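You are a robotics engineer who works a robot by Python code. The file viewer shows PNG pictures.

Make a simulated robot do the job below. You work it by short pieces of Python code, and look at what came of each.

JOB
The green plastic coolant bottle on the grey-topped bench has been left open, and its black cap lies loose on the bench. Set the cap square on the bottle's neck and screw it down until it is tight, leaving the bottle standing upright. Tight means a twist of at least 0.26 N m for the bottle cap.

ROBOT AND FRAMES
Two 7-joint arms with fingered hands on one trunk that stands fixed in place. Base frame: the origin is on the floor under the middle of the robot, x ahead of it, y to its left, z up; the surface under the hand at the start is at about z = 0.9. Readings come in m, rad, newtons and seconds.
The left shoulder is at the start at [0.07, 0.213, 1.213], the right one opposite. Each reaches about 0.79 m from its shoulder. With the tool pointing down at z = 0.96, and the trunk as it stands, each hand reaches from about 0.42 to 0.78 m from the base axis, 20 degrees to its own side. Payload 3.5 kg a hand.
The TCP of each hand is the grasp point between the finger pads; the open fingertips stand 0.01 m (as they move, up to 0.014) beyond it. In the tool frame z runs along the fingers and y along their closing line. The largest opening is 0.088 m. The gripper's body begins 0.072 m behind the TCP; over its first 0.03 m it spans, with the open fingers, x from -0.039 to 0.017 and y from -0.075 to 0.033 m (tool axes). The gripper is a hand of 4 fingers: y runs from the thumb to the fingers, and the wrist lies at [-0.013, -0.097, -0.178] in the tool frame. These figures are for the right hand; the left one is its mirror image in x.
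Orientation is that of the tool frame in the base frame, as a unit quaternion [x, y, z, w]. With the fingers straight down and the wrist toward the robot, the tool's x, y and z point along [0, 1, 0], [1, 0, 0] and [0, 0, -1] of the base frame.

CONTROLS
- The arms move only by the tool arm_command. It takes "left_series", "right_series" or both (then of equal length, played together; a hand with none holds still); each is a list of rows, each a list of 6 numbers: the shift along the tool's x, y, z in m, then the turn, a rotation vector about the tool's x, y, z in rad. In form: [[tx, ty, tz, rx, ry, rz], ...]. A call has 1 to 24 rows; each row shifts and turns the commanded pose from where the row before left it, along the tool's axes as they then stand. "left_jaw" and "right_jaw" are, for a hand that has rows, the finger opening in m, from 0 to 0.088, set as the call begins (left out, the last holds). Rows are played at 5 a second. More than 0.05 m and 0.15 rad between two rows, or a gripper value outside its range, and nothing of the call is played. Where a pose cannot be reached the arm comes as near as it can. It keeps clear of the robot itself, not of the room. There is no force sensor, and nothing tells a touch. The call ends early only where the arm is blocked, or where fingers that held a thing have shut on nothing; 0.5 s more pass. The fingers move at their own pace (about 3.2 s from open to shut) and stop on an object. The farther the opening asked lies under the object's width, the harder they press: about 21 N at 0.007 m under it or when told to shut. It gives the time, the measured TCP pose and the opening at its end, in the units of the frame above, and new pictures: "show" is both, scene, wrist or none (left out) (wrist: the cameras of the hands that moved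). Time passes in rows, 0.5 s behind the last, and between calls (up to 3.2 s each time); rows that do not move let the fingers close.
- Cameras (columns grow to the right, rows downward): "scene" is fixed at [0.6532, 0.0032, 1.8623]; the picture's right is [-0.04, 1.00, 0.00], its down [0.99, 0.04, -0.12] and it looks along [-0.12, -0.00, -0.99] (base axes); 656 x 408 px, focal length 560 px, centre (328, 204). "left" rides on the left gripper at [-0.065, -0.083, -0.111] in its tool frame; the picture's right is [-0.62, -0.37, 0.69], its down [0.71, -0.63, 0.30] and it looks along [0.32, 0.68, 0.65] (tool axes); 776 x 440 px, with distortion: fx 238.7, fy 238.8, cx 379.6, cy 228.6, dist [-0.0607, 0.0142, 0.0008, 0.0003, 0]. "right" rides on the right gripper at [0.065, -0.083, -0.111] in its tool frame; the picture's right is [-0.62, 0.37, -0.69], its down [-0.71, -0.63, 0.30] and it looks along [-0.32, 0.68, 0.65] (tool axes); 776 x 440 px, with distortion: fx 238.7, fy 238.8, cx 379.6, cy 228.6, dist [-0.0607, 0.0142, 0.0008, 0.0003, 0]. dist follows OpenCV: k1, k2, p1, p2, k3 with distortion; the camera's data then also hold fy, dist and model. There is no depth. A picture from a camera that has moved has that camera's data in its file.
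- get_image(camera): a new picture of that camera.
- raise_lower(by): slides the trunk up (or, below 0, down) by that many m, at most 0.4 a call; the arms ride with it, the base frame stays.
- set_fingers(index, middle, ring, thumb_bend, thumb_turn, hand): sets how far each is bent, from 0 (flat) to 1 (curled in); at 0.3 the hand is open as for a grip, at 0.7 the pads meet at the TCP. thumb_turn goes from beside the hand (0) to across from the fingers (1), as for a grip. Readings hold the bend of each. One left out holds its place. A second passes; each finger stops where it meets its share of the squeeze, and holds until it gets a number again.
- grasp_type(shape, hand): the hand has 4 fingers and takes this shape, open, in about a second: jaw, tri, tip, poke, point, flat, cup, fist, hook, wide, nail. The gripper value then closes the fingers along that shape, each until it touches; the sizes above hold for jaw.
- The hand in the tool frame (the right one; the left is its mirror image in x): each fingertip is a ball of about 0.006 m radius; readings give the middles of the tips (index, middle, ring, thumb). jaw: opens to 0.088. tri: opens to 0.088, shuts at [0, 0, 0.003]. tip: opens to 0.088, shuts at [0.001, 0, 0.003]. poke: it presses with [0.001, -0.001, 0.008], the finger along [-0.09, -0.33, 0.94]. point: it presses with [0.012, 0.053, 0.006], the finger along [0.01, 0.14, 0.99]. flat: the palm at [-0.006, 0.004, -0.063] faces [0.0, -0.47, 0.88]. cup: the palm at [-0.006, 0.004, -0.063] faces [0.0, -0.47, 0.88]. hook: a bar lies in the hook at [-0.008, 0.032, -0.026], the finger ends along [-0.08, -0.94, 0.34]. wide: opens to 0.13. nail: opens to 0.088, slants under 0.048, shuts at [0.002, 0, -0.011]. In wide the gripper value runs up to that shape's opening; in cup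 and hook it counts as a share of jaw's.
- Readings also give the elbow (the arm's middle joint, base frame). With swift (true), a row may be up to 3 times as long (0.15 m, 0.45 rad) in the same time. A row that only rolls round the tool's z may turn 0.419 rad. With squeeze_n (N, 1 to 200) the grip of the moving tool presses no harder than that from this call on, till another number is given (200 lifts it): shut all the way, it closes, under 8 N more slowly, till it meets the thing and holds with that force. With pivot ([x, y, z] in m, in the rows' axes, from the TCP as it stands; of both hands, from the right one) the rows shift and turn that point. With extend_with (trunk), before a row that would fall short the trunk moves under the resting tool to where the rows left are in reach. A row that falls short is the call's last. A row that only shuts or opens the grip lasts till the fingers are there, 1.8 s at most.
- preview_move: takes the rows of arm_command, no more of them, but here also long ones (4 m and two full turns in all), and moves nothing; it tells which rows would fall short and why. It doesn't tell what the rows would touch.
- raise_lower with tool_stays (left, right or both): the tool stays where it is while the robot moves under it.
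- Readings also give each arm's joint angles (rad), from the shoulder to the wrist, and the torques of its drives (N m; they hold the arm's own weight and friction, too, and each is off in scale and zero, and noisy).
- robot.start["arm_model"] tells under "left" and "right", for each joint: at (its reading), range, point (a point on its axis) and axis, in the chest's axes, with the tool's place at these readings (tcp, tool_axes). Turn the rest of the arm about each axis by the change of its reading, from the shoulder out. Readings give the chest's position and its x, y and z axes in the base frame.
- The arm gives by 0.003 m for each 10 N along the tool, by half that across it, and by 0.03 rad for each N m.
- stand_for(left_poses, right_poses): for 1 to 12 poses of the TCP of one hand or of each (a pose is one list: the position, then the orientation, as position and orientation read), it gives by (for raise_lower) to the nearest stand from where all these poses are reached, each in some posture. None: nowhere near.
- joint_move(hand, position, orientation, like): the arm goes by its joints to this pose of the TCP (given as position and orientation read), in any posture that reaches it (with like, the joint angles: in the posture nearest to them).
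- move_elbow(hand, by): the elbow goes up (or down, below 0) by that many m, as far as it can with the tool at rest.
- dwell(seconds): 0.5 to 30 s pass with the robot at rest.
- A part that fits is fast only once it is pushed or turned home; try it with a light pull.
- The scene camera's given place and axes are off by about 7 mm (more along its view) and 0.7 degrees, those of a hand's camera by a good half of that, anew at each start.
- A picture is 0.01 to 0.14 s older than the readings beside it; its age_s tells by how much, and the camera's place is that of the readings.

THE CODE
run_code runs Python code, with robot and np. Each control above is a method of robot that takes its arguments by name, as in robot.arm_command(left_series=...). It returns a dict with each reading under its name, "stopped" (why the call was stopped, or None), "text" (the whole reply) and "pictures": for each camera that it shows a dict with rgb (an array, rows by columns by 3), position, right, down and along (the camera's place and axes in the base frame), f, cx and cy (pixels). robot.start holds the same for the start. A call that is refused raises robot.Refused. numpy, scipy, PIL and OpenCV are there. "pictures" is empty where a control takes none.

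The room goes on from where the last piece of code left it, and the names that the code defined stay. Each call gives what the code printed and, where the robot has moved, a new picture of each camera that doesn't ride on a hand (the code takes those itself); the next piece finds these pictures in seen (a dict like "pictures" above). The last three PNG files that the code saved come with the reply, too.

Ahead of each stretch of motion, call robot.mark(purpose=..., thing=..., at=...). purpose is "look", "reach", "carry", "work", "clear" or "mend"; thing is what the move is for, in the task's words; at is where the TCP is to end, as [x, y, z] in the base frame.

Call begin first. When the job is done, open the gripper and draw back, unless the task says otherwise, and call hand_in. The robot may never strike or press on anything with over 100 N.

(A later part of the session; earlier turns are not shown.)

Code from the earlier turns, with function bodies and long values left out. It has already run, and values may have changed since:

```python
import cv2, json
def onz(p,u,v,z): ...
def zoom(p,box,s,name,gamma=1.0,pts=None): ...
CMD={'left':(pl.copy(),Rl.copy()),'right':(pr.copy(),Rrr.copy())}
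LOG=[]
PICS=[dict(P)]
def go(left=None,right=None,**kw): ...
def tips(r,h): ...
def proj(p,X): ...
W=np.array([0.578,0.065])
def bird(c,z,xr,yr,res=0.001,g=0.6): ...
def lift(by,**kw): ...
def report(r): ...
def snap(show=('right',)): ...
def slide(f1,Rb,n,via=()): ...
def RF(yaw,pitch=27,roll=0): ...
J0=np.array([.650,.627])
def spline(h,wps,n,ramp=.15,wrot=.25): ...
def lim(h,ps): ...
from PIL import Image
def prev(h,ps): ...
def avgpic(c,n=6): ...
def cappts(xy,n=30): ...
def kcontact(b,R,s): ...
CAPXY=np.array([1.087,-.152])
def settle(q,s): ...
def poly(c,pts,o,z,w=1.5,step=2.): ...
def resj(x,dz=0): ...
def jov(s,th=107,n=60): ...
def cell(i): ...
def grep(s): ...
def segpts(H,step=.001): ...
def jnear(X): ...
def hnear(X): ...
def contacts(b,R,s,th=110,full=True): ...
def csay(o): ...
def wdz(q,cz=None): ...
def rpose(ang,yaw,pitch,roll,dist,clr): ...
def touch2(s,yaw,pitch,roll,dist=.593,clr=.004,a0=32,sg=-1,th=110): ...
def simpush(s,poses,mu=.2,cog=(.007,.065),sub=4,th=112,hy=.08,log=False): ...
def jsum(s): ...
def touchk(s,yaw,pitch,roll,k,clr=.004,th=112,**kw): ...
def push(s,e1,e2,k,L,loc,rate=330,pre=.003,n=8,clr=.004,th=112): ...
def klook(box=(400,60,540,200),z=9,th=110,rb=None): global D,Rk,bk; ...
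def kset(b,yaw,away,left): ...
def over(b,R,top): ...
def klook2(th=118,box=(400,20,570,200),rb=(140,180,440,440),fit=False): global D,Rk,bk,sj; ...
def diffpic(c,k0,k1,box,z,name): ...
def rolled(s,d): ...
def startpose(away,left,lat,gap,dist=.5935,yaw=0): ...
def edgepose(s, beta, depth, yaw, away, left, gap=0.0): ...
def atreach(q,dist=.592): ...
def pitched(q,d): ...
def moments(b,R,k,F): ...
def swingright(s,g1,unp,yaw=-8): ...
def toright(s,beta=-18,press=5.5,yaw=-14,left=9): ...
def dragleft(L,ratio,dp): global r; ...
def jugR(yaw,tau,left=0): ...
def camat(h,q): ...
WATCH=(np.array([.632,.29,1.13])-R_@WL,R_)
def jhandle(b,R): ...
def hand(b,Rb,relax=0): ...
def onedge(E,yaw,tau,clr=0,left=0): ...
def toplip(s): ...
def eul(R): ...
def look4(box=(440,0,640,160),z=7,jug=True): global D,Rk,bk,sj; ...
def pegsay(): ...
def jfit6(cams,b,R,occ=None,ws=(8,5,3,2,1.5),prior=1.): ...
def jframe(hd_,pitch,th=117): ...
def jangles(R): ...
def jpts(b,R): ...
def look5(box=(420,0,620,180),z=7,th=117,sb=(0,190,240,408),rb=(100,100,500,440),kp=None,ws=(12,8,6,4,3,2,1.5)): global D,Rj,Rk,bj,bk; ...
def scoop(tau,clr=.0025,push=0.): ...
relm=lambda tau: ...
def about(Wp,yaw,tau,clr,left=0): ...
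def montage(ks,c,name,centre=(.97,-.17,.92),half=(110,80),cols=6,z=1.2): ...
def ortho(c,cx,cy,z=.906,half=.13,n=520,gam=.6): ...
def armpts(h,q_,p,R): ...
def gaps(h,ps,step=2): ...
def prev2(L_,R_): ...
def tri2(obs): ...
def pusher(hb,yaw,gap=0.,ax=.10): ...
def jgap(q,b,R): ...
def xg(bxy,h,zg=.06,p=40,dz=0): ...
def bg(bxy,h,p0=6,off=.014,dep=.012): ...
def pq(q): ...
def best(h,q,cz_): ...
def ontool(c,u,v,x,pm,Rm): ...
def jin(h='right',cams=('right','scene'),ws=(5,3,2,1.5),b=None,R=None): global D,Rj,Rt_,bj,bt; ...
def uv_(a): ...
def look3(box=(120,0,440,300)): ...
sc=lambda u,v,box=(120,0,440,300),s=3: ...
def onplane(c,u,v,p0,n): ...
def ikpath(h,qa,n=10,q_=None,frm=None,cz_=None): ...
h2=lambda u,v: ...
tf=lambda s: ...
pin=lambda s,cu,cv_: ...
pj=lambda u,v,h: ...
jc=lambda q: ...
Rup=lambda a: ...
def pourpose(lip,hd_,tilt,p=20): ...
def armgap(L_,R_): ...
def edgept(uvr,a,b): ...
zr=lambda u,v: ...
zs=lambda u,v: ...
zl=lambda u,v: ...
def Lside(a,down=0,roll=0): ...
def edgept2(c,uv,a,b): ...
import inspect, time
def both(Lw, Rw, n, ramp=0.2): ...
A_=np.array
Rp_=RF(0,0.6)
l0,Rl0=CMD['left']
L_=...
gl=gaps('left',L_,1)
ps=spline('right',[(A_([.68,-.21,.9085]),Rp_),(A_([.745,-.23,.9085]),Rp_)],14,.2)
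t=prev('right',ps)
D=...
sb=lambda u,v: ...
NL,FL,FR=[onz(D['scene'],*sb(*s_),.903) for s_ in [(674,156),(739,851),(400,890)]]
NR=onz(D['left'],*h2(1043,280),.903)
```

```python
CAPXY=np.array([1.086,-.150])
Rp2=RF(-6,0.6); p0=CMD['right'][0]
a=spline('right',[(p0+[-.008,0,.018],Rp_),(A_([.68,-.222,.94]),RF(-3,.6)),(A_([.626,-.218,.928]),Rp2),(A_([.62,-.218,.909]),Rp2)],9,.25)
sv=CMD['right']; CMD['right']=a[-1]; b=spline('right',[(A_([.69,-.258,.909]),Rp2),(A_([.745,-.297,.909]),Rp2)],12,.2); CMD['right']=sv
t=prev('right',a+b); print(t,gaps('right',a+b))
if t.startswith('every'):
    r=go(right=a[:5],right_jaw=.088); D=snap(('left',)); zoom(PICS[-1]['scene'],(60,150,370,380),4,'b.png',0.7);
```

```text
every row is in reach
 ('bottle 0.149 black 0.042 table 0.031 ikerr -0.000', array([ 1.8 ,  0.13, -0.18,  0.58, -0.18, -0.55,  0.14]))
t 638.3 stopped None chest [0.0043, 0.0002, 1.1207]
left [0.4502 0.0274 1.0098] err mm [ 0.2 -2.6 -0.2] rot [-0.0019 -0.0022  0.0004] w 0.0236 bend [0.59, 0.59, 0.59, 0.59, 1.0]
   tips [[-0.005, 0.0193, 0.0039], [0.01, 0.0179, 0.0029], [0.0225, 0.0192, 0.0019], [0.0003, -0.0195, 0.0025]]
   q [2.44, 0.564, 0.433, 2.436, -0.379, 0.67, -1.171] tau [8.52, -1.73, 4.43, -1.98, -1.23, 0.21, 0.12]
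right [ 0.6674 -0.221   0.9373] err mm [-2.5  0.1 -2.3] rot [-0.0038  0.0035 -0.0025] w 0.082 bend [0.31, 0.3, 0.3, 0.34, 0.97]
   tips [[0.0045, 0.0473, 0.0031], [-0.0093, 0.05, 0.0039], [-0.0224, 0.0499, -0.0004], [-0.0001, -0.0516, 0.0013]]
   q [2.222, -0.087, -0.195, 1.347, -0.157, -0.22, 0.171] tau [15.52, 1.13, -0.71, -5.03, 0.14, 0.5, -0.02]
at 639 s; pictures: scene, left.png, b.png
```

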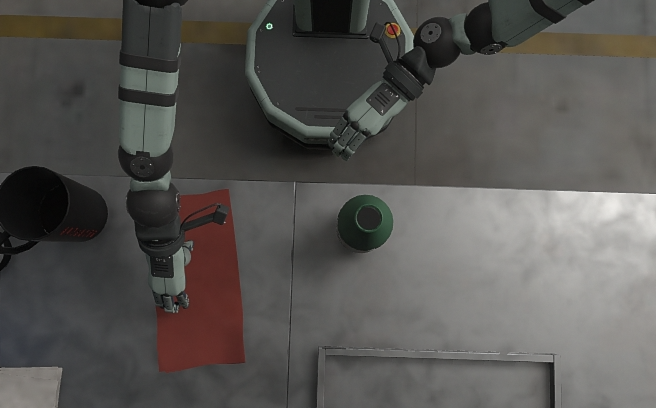

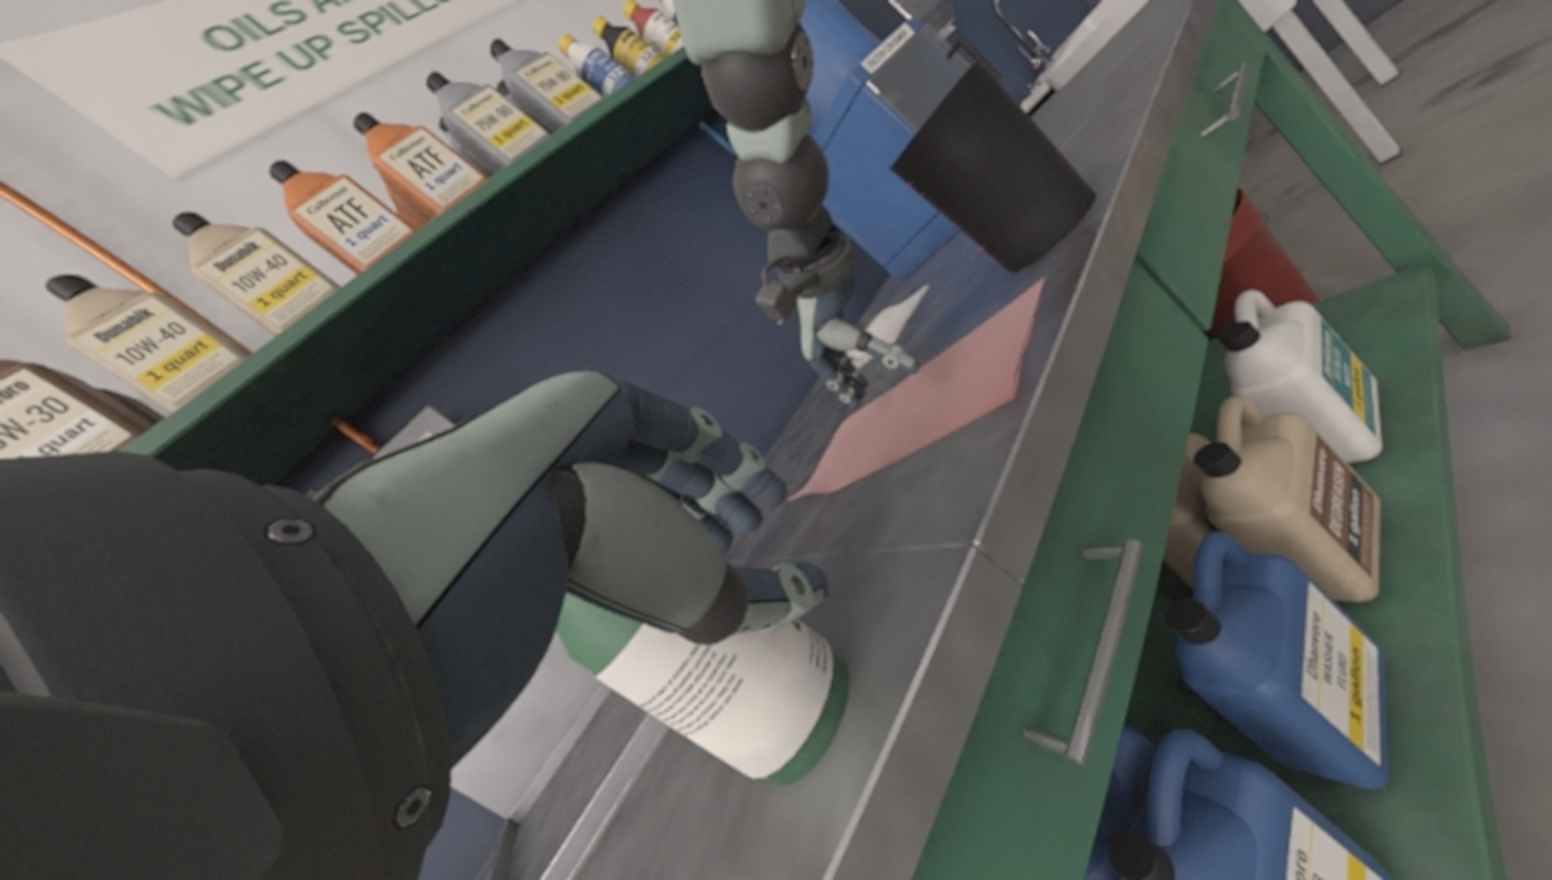

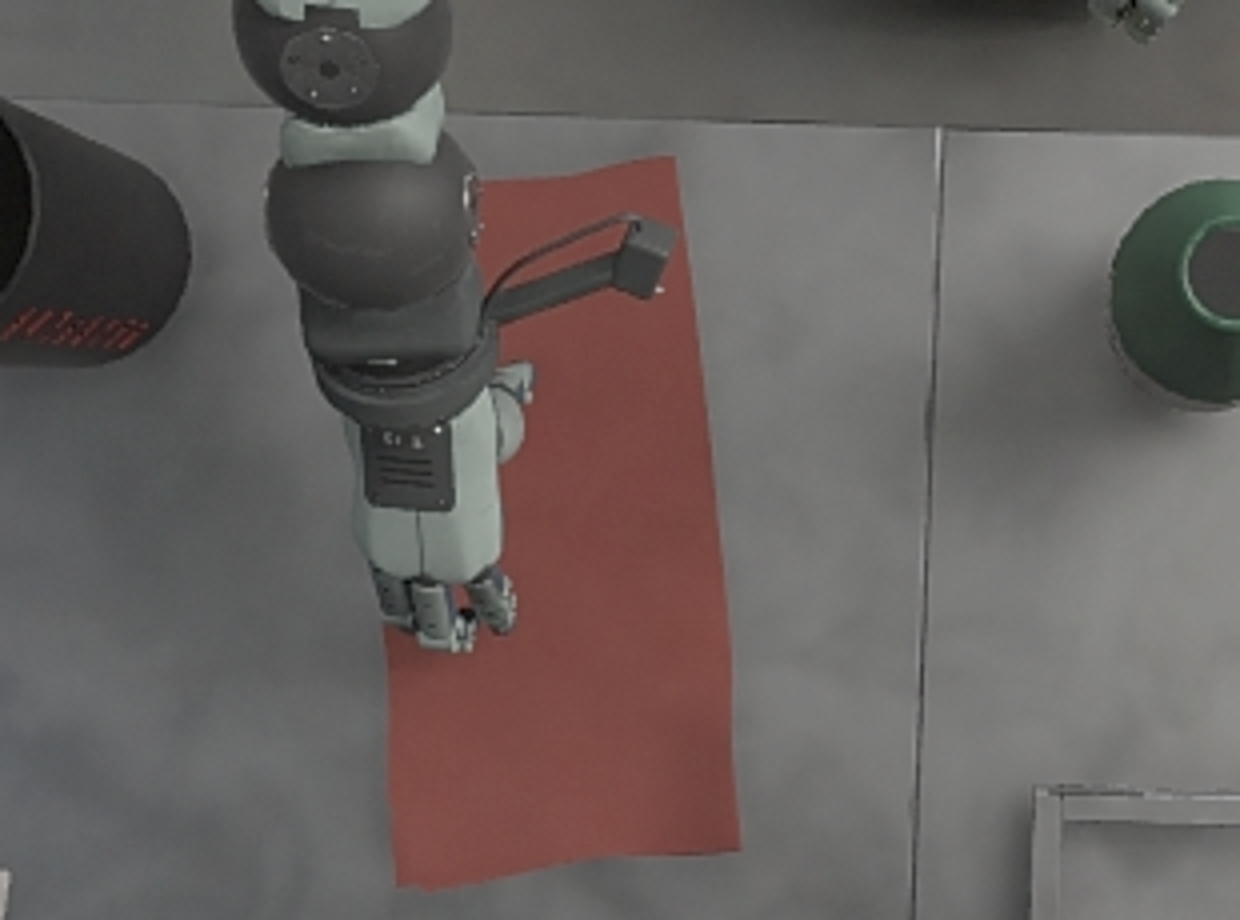

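```python
r=go(right=a[5:]+b); print(tips(r,'right'))
D=snap(('left','right')); zoom(PICS[-1]['scene'],(20,178,330,408),4,'b.png',0.7);
```

```text
t 644.5 stopped None chest [0.0038, 0.0002, 1.1211]
left [0.4497 0.0274 1.01  ] err mm [-0.3 -2.6  0. ] rot [-0.0019 -0.0022  0.0004] w 0.0236 bend [0.59, 0.59, 0.59, 0.59, 1.0]
   tips [[-0.005, 0.0193, 0.0039], [0.01, 0.0179, 0.0029], [0.0225, 0.0192, 0.0019], [0.0003, -0.0195, 0.0025]]
   q [2.438, 0.564, 0.433, 2.436, -0.38, 0.67, -1.173] tau [8.57, -1.82, 4.29, -1.94, -1.19, 0.22, 0.12]
right [ 0.746  -0.298   0.9101] err mm [ 1.  -1.   1.1] rot [-0.001  -0.0022  0.0015] w 0.0773 bend [0.31, 0.3, 0.3, 0.38, 0.97]
   tips [[0.0045, 0.0473, 0.0031], [-0.0101, 0.0498, 0.0029], [-0.0224, 0.0499, -0.0004], [0.0007, -0.0459, 0.0004]]
   q [1.805, 0.122, -0.208, 0.581, -0.202, -0.541, 0.164] tau [15.18, 0.9, 0.12, -4.81, 0.29, 0.27, -0.01]
[[ 0.7935 -0.2984  0.9076]
 [ 0.7945 -0.3132  0.9078]
 [ 0.7933 -0.3254  0.9112]
 [ 0.7004 -0.2926  0.9091]]
at 645 s; pictures: scene, left.png, right.png, b.png
```

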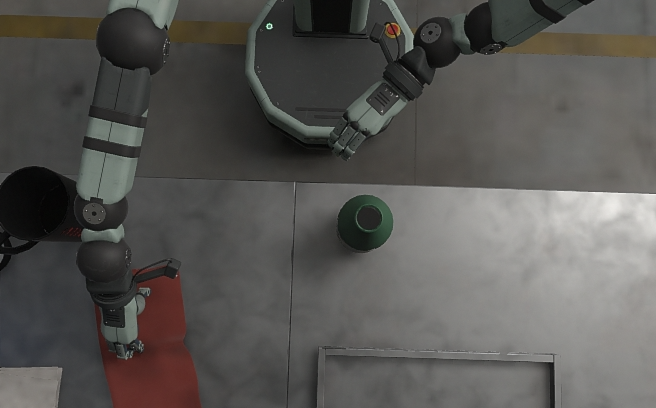

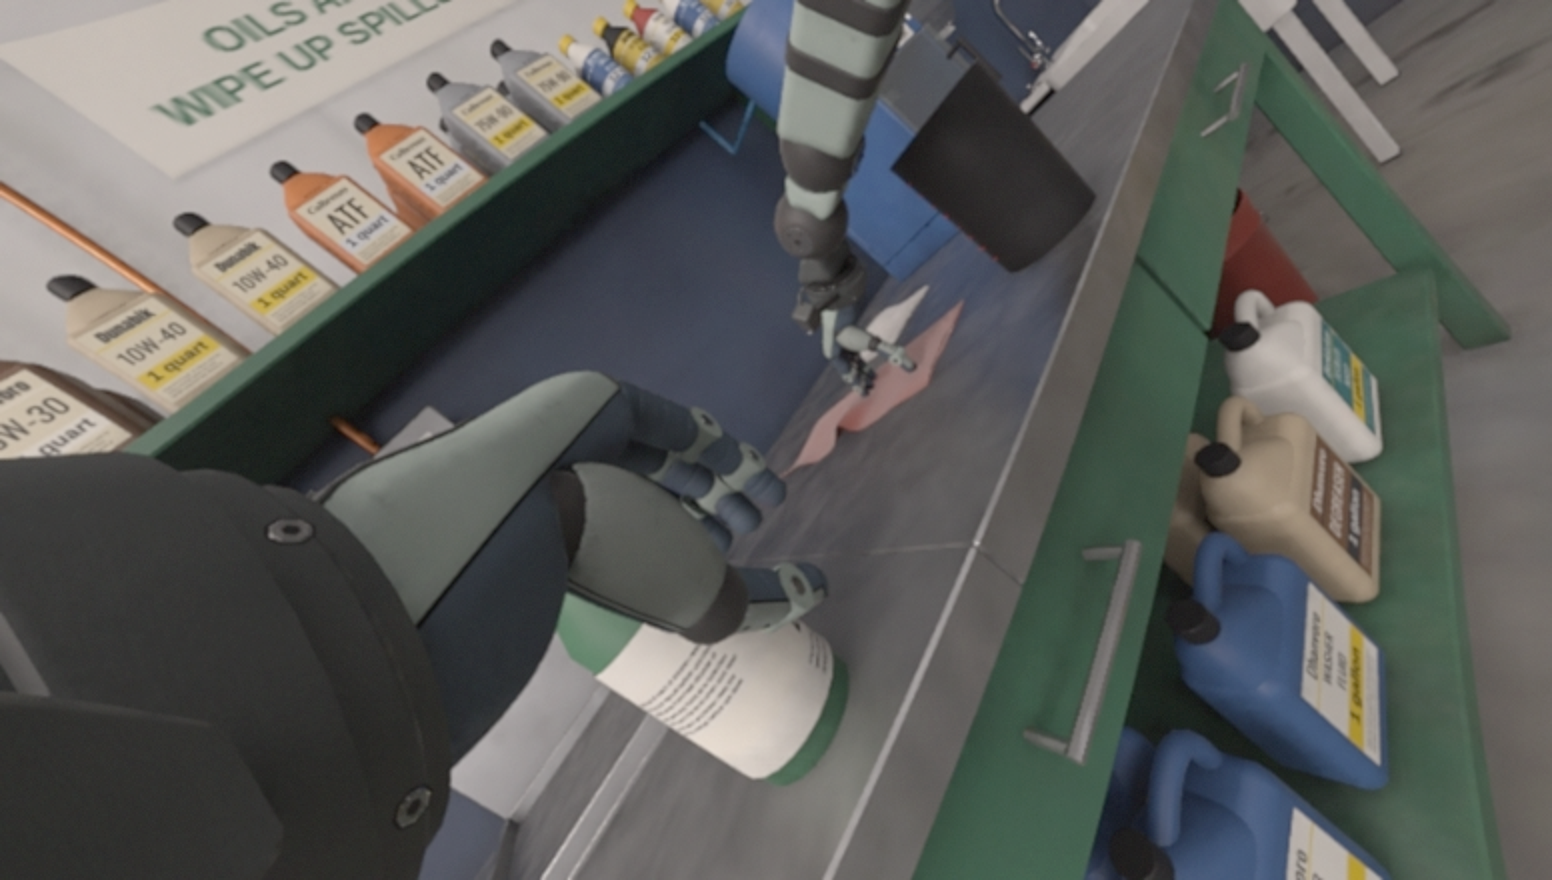

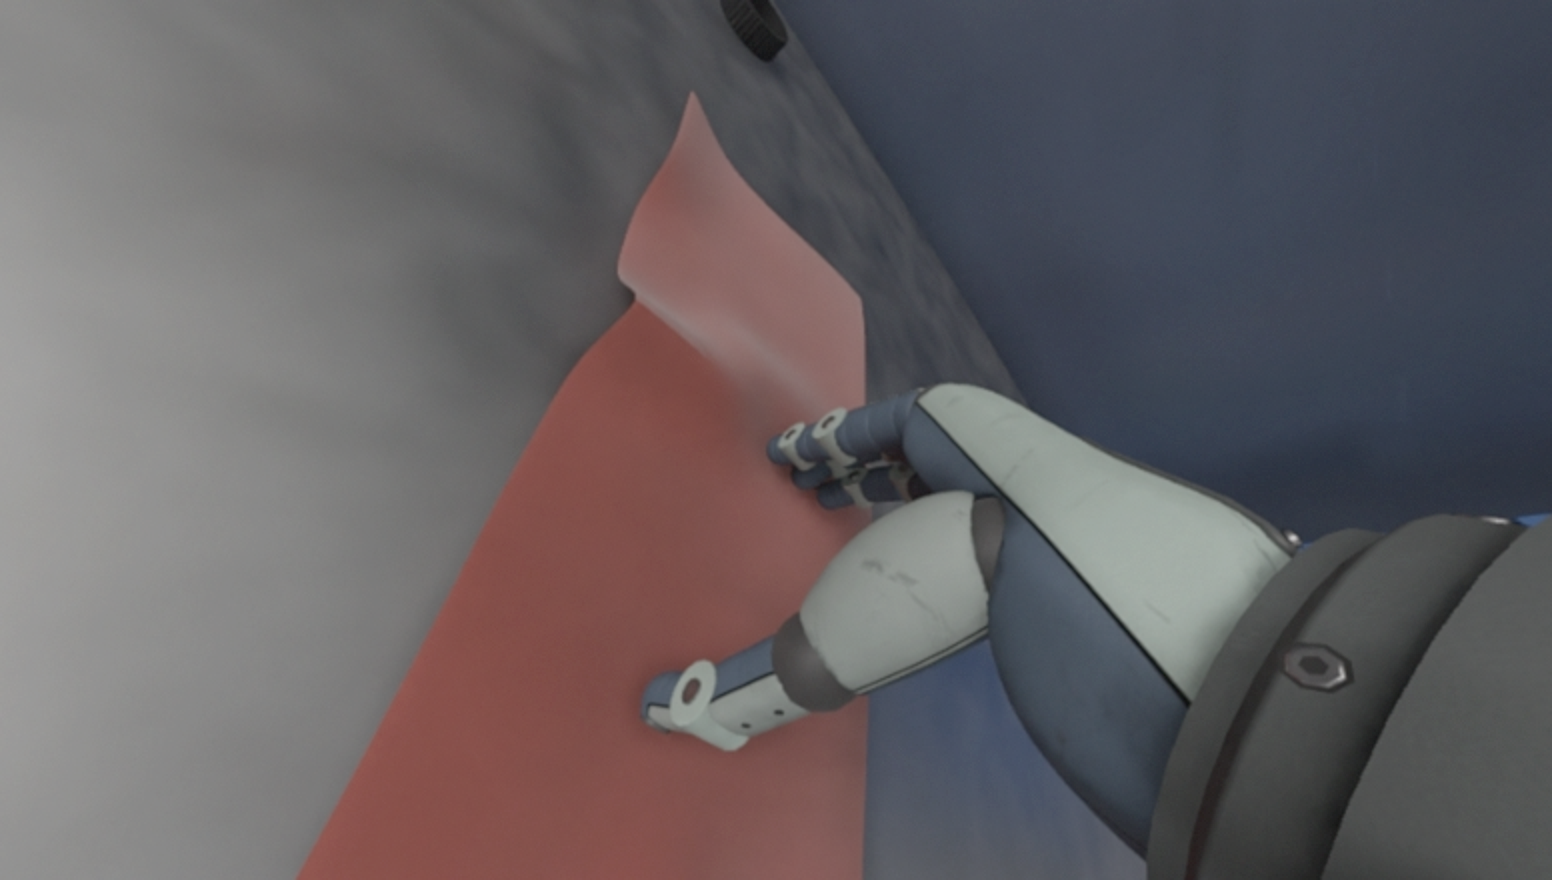

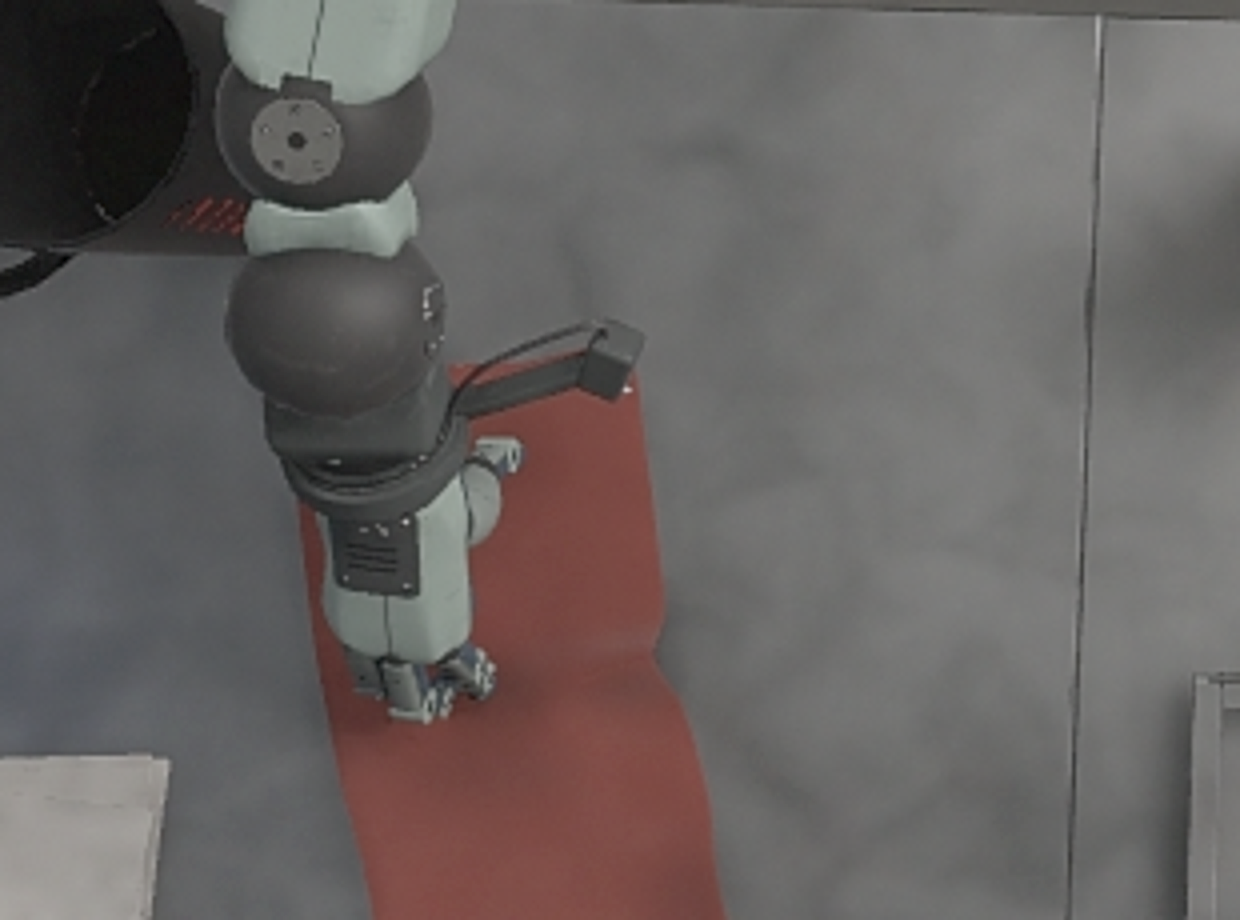

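```python
sb=lambda u,v:(20+u/4,178+v/4)
for s_ in [(636,380),(664,590),(690,730),(724,915),(297,510),(325,700),(372,915)]: print(s_,onz(D['scene'],*sb(*s_),.903))
for s_ in [(692,91),(735,168),(800,235),(860,296),(672,150),(640,205)]: print(s_,[onz(D['right'],*h2(*s_),z)[:2] for z in (.903,.911)])
def birdR(name='bird.png',cam_='right',xr=(.62,1.2),yr=(-.45,.05),z=.903):
    c=dict(D[cam_]); im=bird(c,z,xr,yr,.0006,.7).copy()
    for x in np.arange(np.ceil(xr[0]*20)/20,xr[1],.05):
        v=int((x-xr[0])/.0006); cv2.line(im,(0,v),(im.shape[1],v),(0,255,0),1); cv2.putText(im,'%.2f'%x,(2,v-3),0,.5,(0,255,0),1)
    for y in np.arange(np.ceil(yr[0]*20)/20,yr[1],.05):
        u=int((y-yr[0])/.0006); cv2.line(im,(u,0),(u,im.shape[0]),(0,255,0),1); cv2.putText(im,'%.2f'%y,(u+2,14),0,.5,(0,255,0),1)
    Image.fromarray(im).save(name)
birdR()
```

```text
(636, 380) [ 0.6657 -0.2418  0.903 ]
(664, 590) [ 0.7531 -0.2242  0.903 ]
(690, 730) [ 0.8102 -0.2096  0.903 ]
(724, 915) [ 0.8845 -0.1908  0.903 ]
(297, 510) [ 0.7252 -0.3813  0.903 ]
(325, 700) [ 0.8031 -0.3631  0.903 ]
(372, 915) [ 0.8893 -0.3365  0.903 ]
(692, 91) [array([ 0.9365, -0.1728]), array([ 0.9177, -0.1763])]
(735, 168) [array([ 0.9208, -0.2122]), array([ 0.9031, -0.2128])]
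(800, 235) [array([ 0.9342, -0.2594]), array([ 0.9155, -0.2566])]
(860, 296) [array([ 0.9512, -0.313 ]), array([ 0.9313, -0.3064])]
(672, 150) [array([ 0.8825, -0.1906]), array([ 0.8675, -0.1928])]
(640, 205) [array([ 0.8371, -0.2006]), array([ 0.8253, -0.2021])]
at 645 s; pictures: bird.png
```

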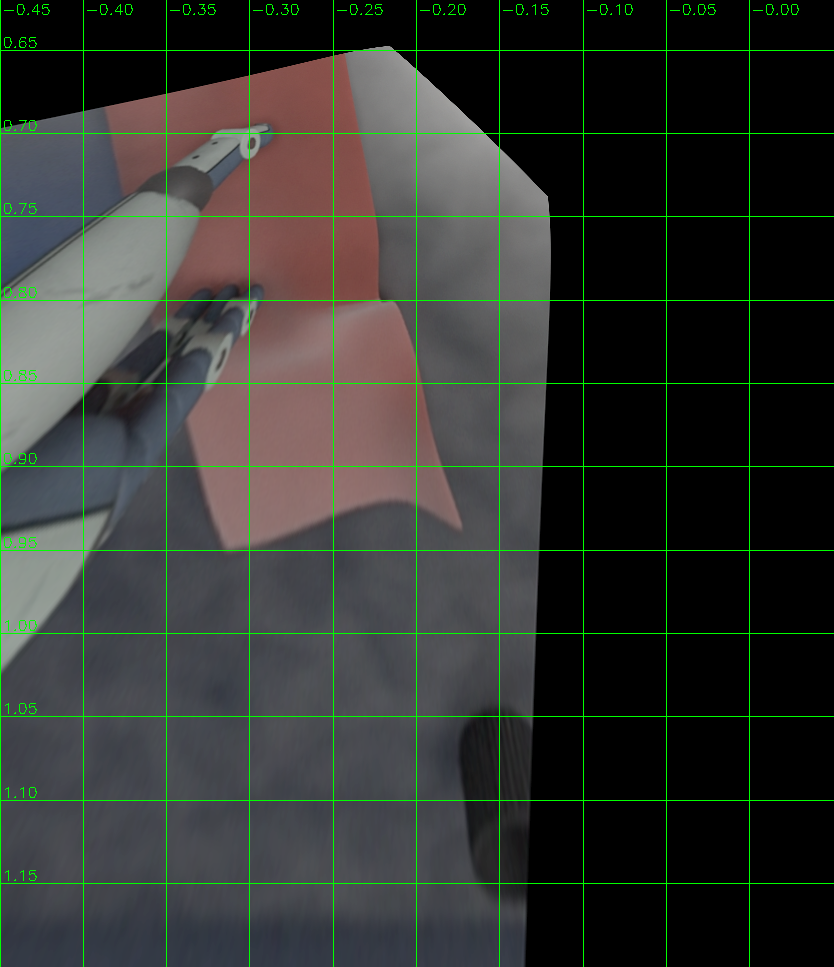

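```python
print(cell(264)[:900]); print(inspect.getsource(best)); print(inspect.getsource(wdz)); print(J0, robot.start['arm_model']['right']['range'])
p0,R0_=CMD['right']
Rw=[(p0+[-.005,0,.03],R0_),(A_([.765,-.255,.975]),RF(6,16))]
Lw=[(A_([.47,.15,1.07]),RF(-40,28,-10)),(A_([.60,.2,1.07]),RF(-40,22,-20)),WATCH]
L_=spline('left',Lw,20,.2); R_=spline('right',Rw,8,.3); R_+=[R_[-1]]*12
print(gaps('left',L_,1),gaps('right',R_),armgap(L_,R_),lim('left',L_))
print(min(np.hypot(*(p[:2]-W[:2])) for p,R in L_))
```

```text
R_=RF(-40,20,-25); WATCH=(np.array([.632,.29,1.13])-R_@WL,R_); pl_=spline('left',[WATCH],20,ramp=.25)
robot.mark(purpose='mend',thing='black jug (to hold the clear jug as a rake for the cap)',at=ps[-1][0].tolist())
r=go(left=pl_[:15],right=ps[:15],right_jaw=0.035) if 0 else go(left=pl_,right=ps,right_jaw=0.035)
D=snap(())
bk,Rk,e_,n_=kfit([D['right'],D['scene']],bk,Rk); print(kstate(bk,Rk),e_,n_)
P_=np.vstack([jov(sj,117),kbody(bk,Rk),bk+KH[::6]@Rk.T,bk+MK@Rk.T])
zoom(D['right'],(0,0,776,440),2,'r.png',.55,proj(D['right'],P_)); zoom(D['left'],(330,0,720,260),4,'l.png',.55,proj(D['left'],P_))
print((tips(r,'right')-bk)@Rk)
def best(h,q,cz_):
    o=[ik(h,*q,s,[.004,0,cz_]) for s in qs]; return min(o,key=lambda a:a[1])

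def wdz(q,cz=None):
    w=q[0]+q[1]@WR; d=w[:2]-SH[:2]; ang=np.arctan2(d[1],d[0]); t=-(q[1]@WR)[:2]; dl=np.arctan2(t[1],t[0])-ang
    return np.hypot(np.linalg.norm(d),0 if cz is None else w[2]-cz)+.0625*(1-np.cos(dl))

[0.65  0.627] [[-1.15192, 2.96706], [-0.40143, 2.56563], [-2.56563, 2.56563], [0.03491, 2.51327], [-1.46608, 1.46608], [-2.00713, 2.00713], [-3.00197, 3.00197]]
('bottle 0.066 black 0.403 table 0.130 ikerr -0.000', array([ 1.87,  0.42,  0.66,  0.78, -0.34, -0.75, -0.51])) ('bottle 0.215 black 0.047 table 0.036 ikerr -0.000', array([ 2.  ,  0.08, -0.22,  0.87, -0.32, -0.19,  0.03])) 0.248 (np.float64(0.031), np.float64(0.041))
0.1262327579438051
at 645 s; pictures: none, as the robot has not moved
```

```python
t=prev2(L_,R_); print(t[:40])
if t.startswith('every'):
    r=go(left=L_,right=R_)
    r=robot.set_fingers(index=.08,middle=.08,ring=.08,thumb_bend=.1,thumb_turn=0,hand='right'); LOG.append(r)
    r=lift(-.09,tool_stays='both')
    D=snap(('left','right')); birdR()
```

```text
every row is in reach
left fingertips at
t 652.5 stopped None chest [0.0055, 0.0003, 1.1219]
left [0.7029 0.1391 1.0144] err mm [-1.6 -0.7  0.4] rot [ 0.0036 -0.004  -0.0001] w 0.0236 bend [0.59, 0.59, 0.59, 0.59, 1.0]
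   tips [[-0.005, 0.0193, 0.0039], [0.01, 0.0179, 0.0029], [0.0225, 0.0192, 0.0019], [0.0003, -0.0195, 0.0025]]
   q [1.887, 0.424, 0.635, 0.813, -0.354, -0.726, -0.503] tau [15.2, -1.95, 4.69, -4.5, -0.88, 0.34, 0.13]
right [ 0.7645 -0.2562  0.9737] err mm [-0.5 -1.2 -1.3] rot [-0.0025 -0.0023 -0.005 ] w 0.0845 bend [0.31, 0.3, 0.3, 0.11, 0.98]
   tips [[0.0045, 0.0473, 0.0031], [-0.0093, 0.0494, 0.0024], [-0.0224, 0.0499, -0.0004], [0.0005, -0.0508, 0.0006]]
   q [2.011, 0.077, -0.229, 0.89, -0.319, -0.168, 0.037] tau [16.79, 0.12, 0.05, -5.66, 0.1, 0.67, 0.03]
t 655.9 stopped None chest [0.0039, 0.0011, 1.0331]
left [0.702  0.1385 1.0142] err mm [0. 0. 0.] rot [ 0.0026  0.0063 -0.003 ] w 0.0236 bend [0.59, 0.59, 0.59, 0.59, 1.0]
   tips [[-0.005, 0.0193, 0.0039], [0.01, 0.0179, 0.0029], [0.0225, 0.0192, 0.0019], [0.0003, -0.0195, 0.0025]]
   q [2.002, 0.4, 0.73, 0.724, -0.194, -0.894, -0.496] tau [15.4, -1.16, 4.12, -4.52, -0.97, 0.34, 0.06]
right [ 0.7643 -0.2569  0.9749] err mm [0. 0. 0.] rot [-0.0025 -0.0023 -0.005 ] w 0.1191 bend [0.14, 0.08, 0.08, 0.14, 0.64]
   tips [[0.0076, 0.0664, -0.0063], [-0.0095, 0.0804, -0.0078], [-0.0256, 0.0748, -0.0134], [0.0453, -0.0625, -0.0146]]
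   q [2.133, 0.082, -0.243, 0.806, -0.358, -0.365, 0.084] tau [16.13, -0.34, 0.09, -5.8, 0.2, 0.7, 0.03]
at 656 s; pictures: scene, left.png, right.png, bird.png
```

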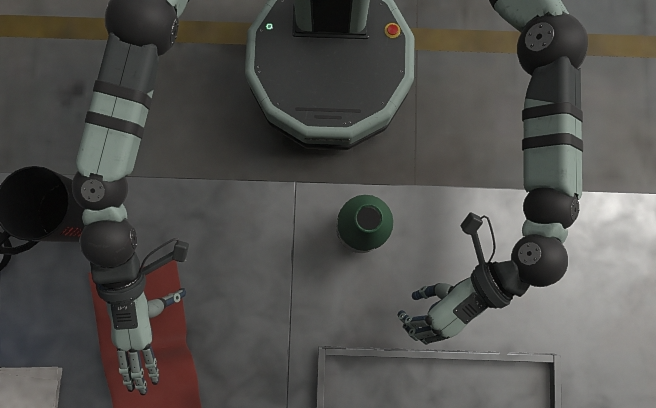

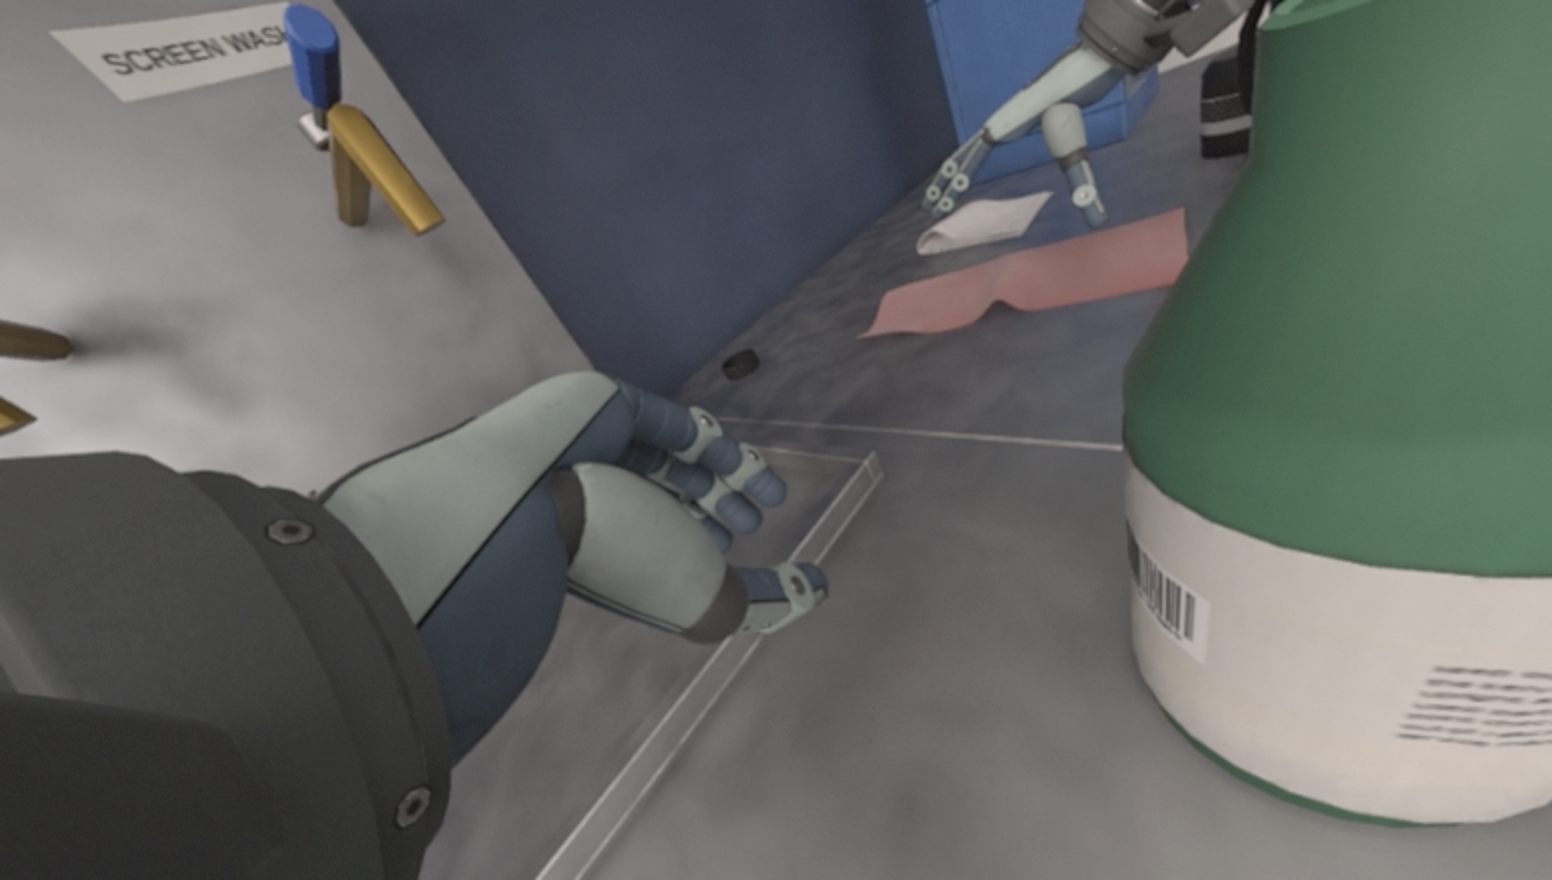

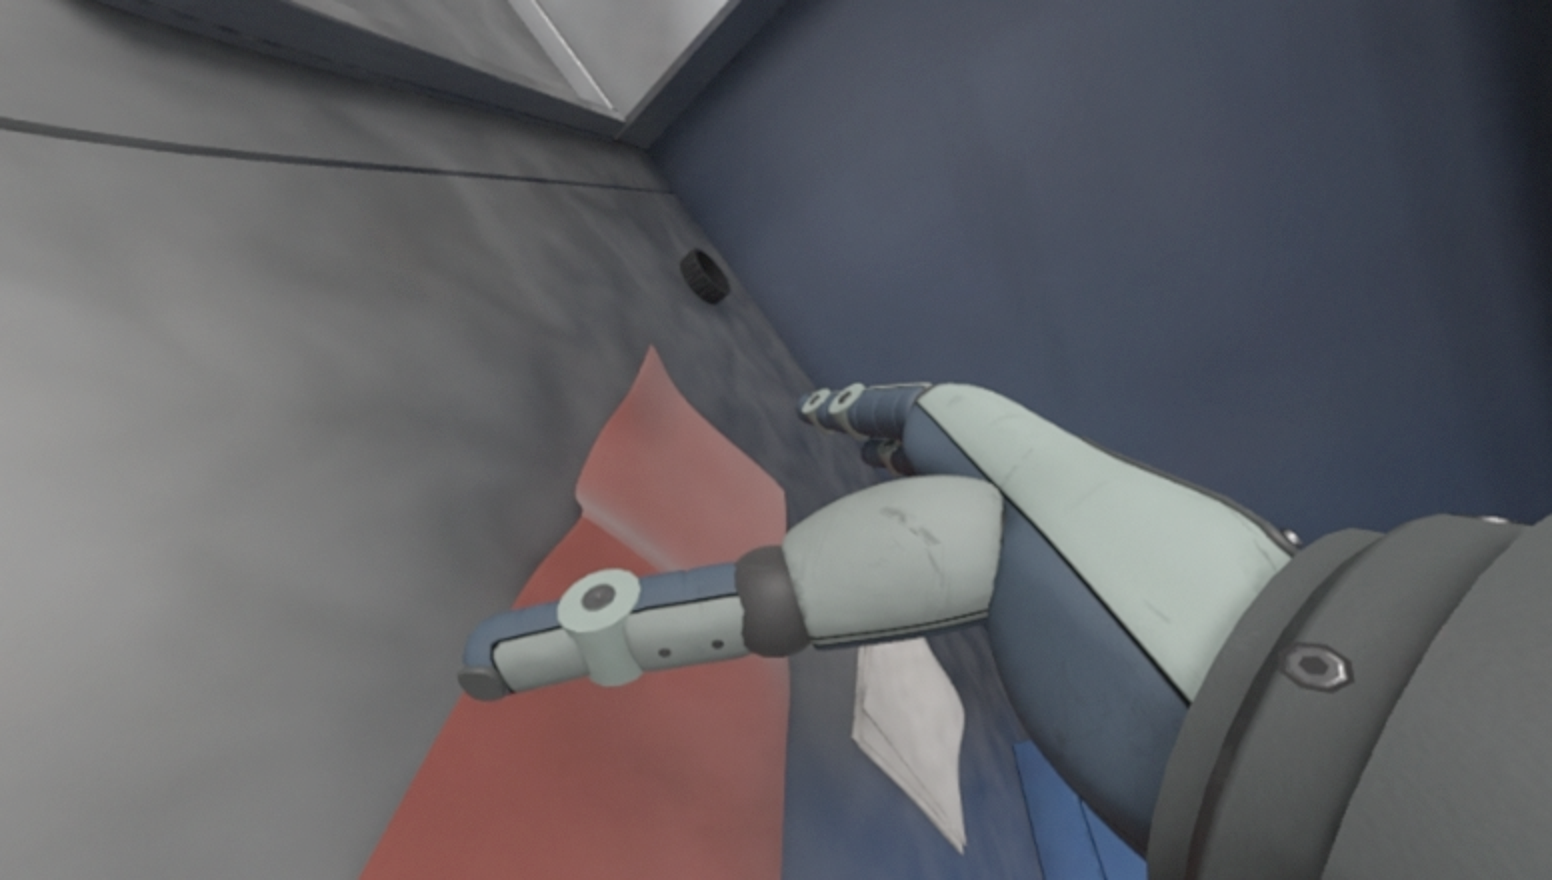

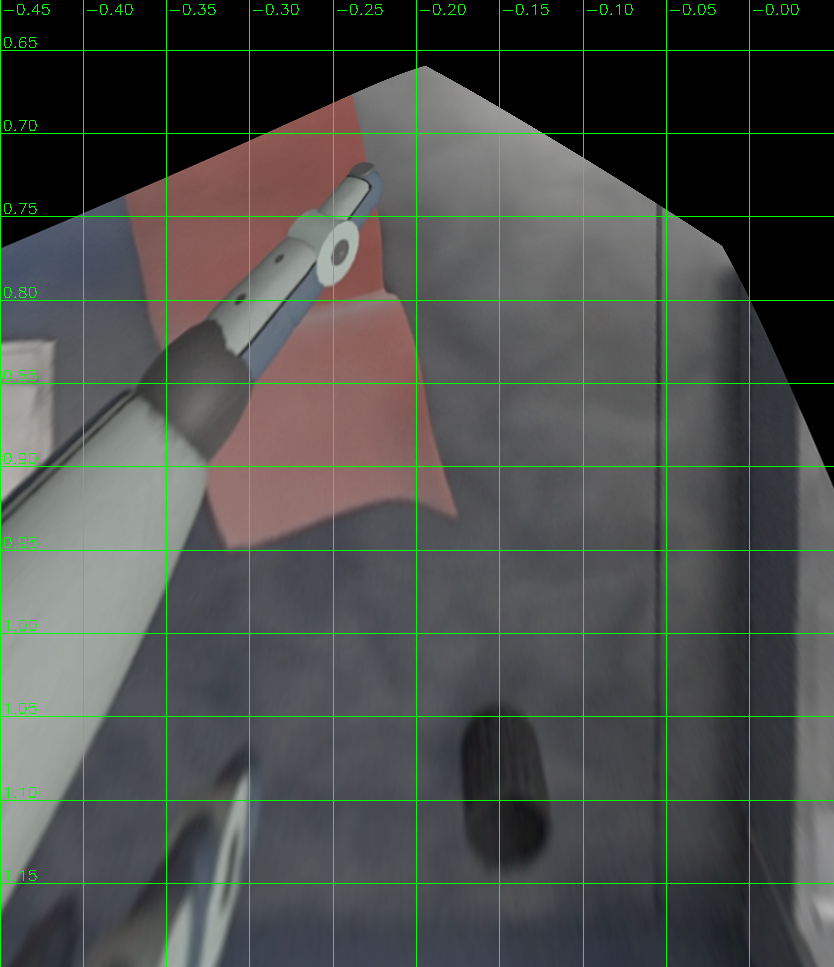

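```python
r=robot.dwell(seconds=4); LOG.append(r); SHOW=['right']; report(r); print(tips(r,'right'))
D=snap(())
print(tri2([(D['left'],h2(858,338)),(D['right'],h2(652,344))]))
zoom(avgpic('left'),(410,90,610,190),7,'a.png',0.7);
```

```text
t 659.9 stopped None chest [0.004, 0.0011, 1.033]
right [ 0.7645 -0.2568  0.9744] err mm [ 0.2  0.1 -0.5] rot [-0.0025 -0.0023 -0.005 ] w 0.1276 bend [0.15, 0.08, 0.08, 0.16, 0.27]
   tips [[0.007, 0.065, -0.0058], [-0.0095, 0.0804, -0.0078], [-0.0256, 0.0748, -0.0134], [0.0815, -0.0497, -0.0489]]
   q [2.131, 0.082, -0.243, 0.806, -0.358, -0.363, 0.084] tau [16.62, -0.27, 0.26, -5.79, 0.16, 0.67, 0.04]
[[ 0.8243 -0.2437  0.998 ]
 [ 0.8401 -0.2587  1.0042]
 [ 0.8348 -0.2754  1.0081]
 [ 0.6954 -0.1817  1.0074]]
(array([ 0.9095, -0.1774,  0.9153]), [np.float64(1.3), np.float64(1.3)])
at 660 s; pictures: scene, a.png
```

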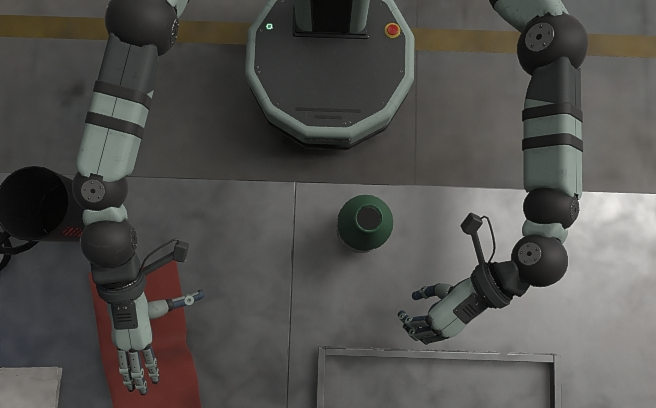

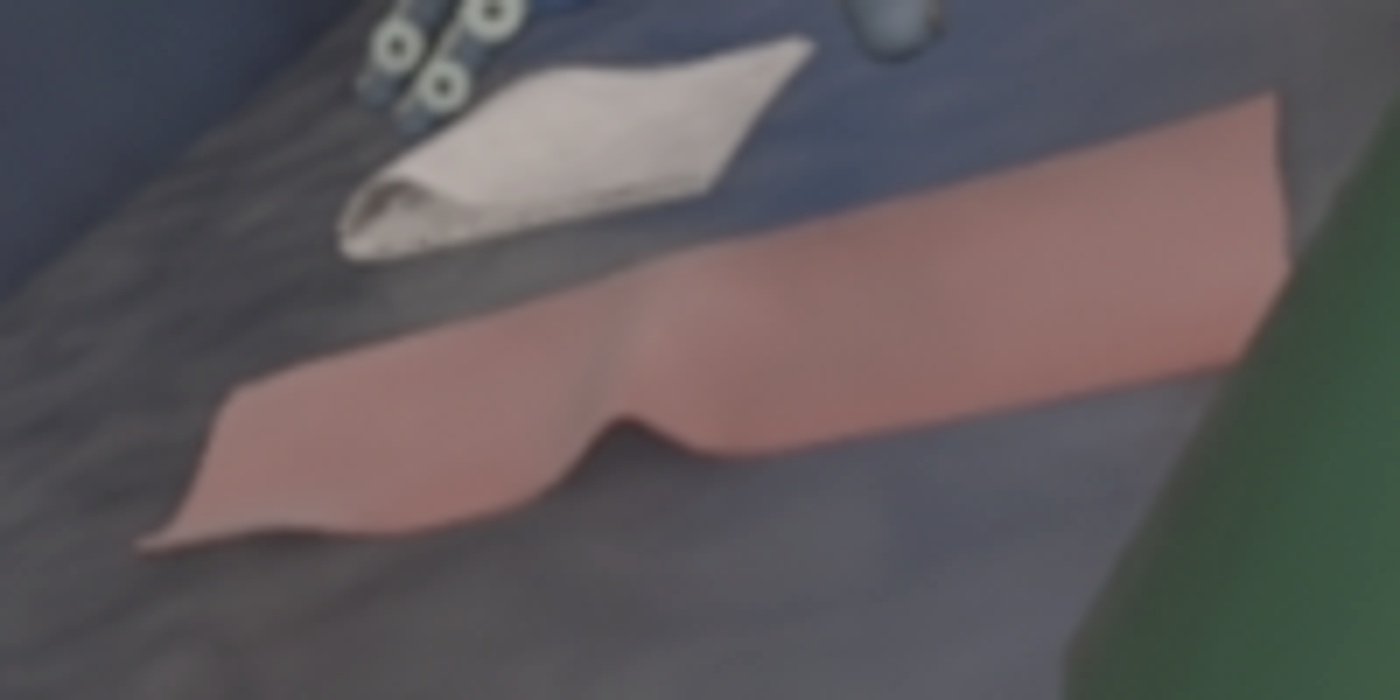

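```python
Rn=RF(10,16,0)
a=slide([.86,-.243,.96],Rn,4)
print(prev('right',a),gaps('right',a))
r=go(right=a,squeeze_n=200)
r=robot.set_fingers(index=.08,middle=.08,ring=.08,thumb_bend=.1,thumb_turn=0,hand='right'); LOG.append(r); report(r); print(tips(r,'right'))
```

```text
every row is in reach
 ('bottle 0.217 black 0.032 table 0.055 ikerr -0.000', array([ 1.91,  0.14, -0.16,  0.51, -0.38, -0.44,  0.04]))
t 661.3 stopped None chest [0.0039, 0.0012, 1.033]
right [ 0.7894 -0.2461  0.9302] err mm [ 3.9  0.9 -0. ] rot [-0.004  -0.0001 -0.0036] w 0.1338 bend [0.07, 0.08, 0.08, 0.17, 0.0]
   tips [[0.0075, 0.0741, -0.013], [-0.0095, 0.0804, -0.0078], [-0.0256, 0.0748, -0.0134], [0.0906, -0.034, -0.0732]]
   q [1.887, 0.134, -0.155, 0.469, -0.38, -0.457, 0.047] tau [17.86, -0.49, 0.52, -5.65, 0.18, 0.71, 0.05]
t 662.4 stopped None chest [0.0042, 0.001, 1.033]
right [ 0.7895 -0.2464  0.9301] err mm [ 4.   0.6 -0.1] rot [-0.004  -0.0001 -0.0036] w 0.1339 bend [0.07, 0.08, 0.08, 0.16, 0.0]
   tips [[0.0075, 0.0741, -0.013], [-0.0095, 0.0804, -0.0078], [-0.0256, 0.0748, -0.0134], [0.0906, -0.034, -0.0732]]
   q [1.883, 0.136, -0.154, 0.464, -0.38, -0.461, 0.045] tau [17.91, -0.06, 0.74, -5.82, 0.14, 0.66, 0.03]
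[[ 0.8549 -0.2274  0.9629]
 [ 0.8652 -0.2429  0.9598]
 [ 0.8611 -0.2599  0.9637]
 [ 0.722  -0.1659  0.9908]]
at 662 s; pictures: scene
```

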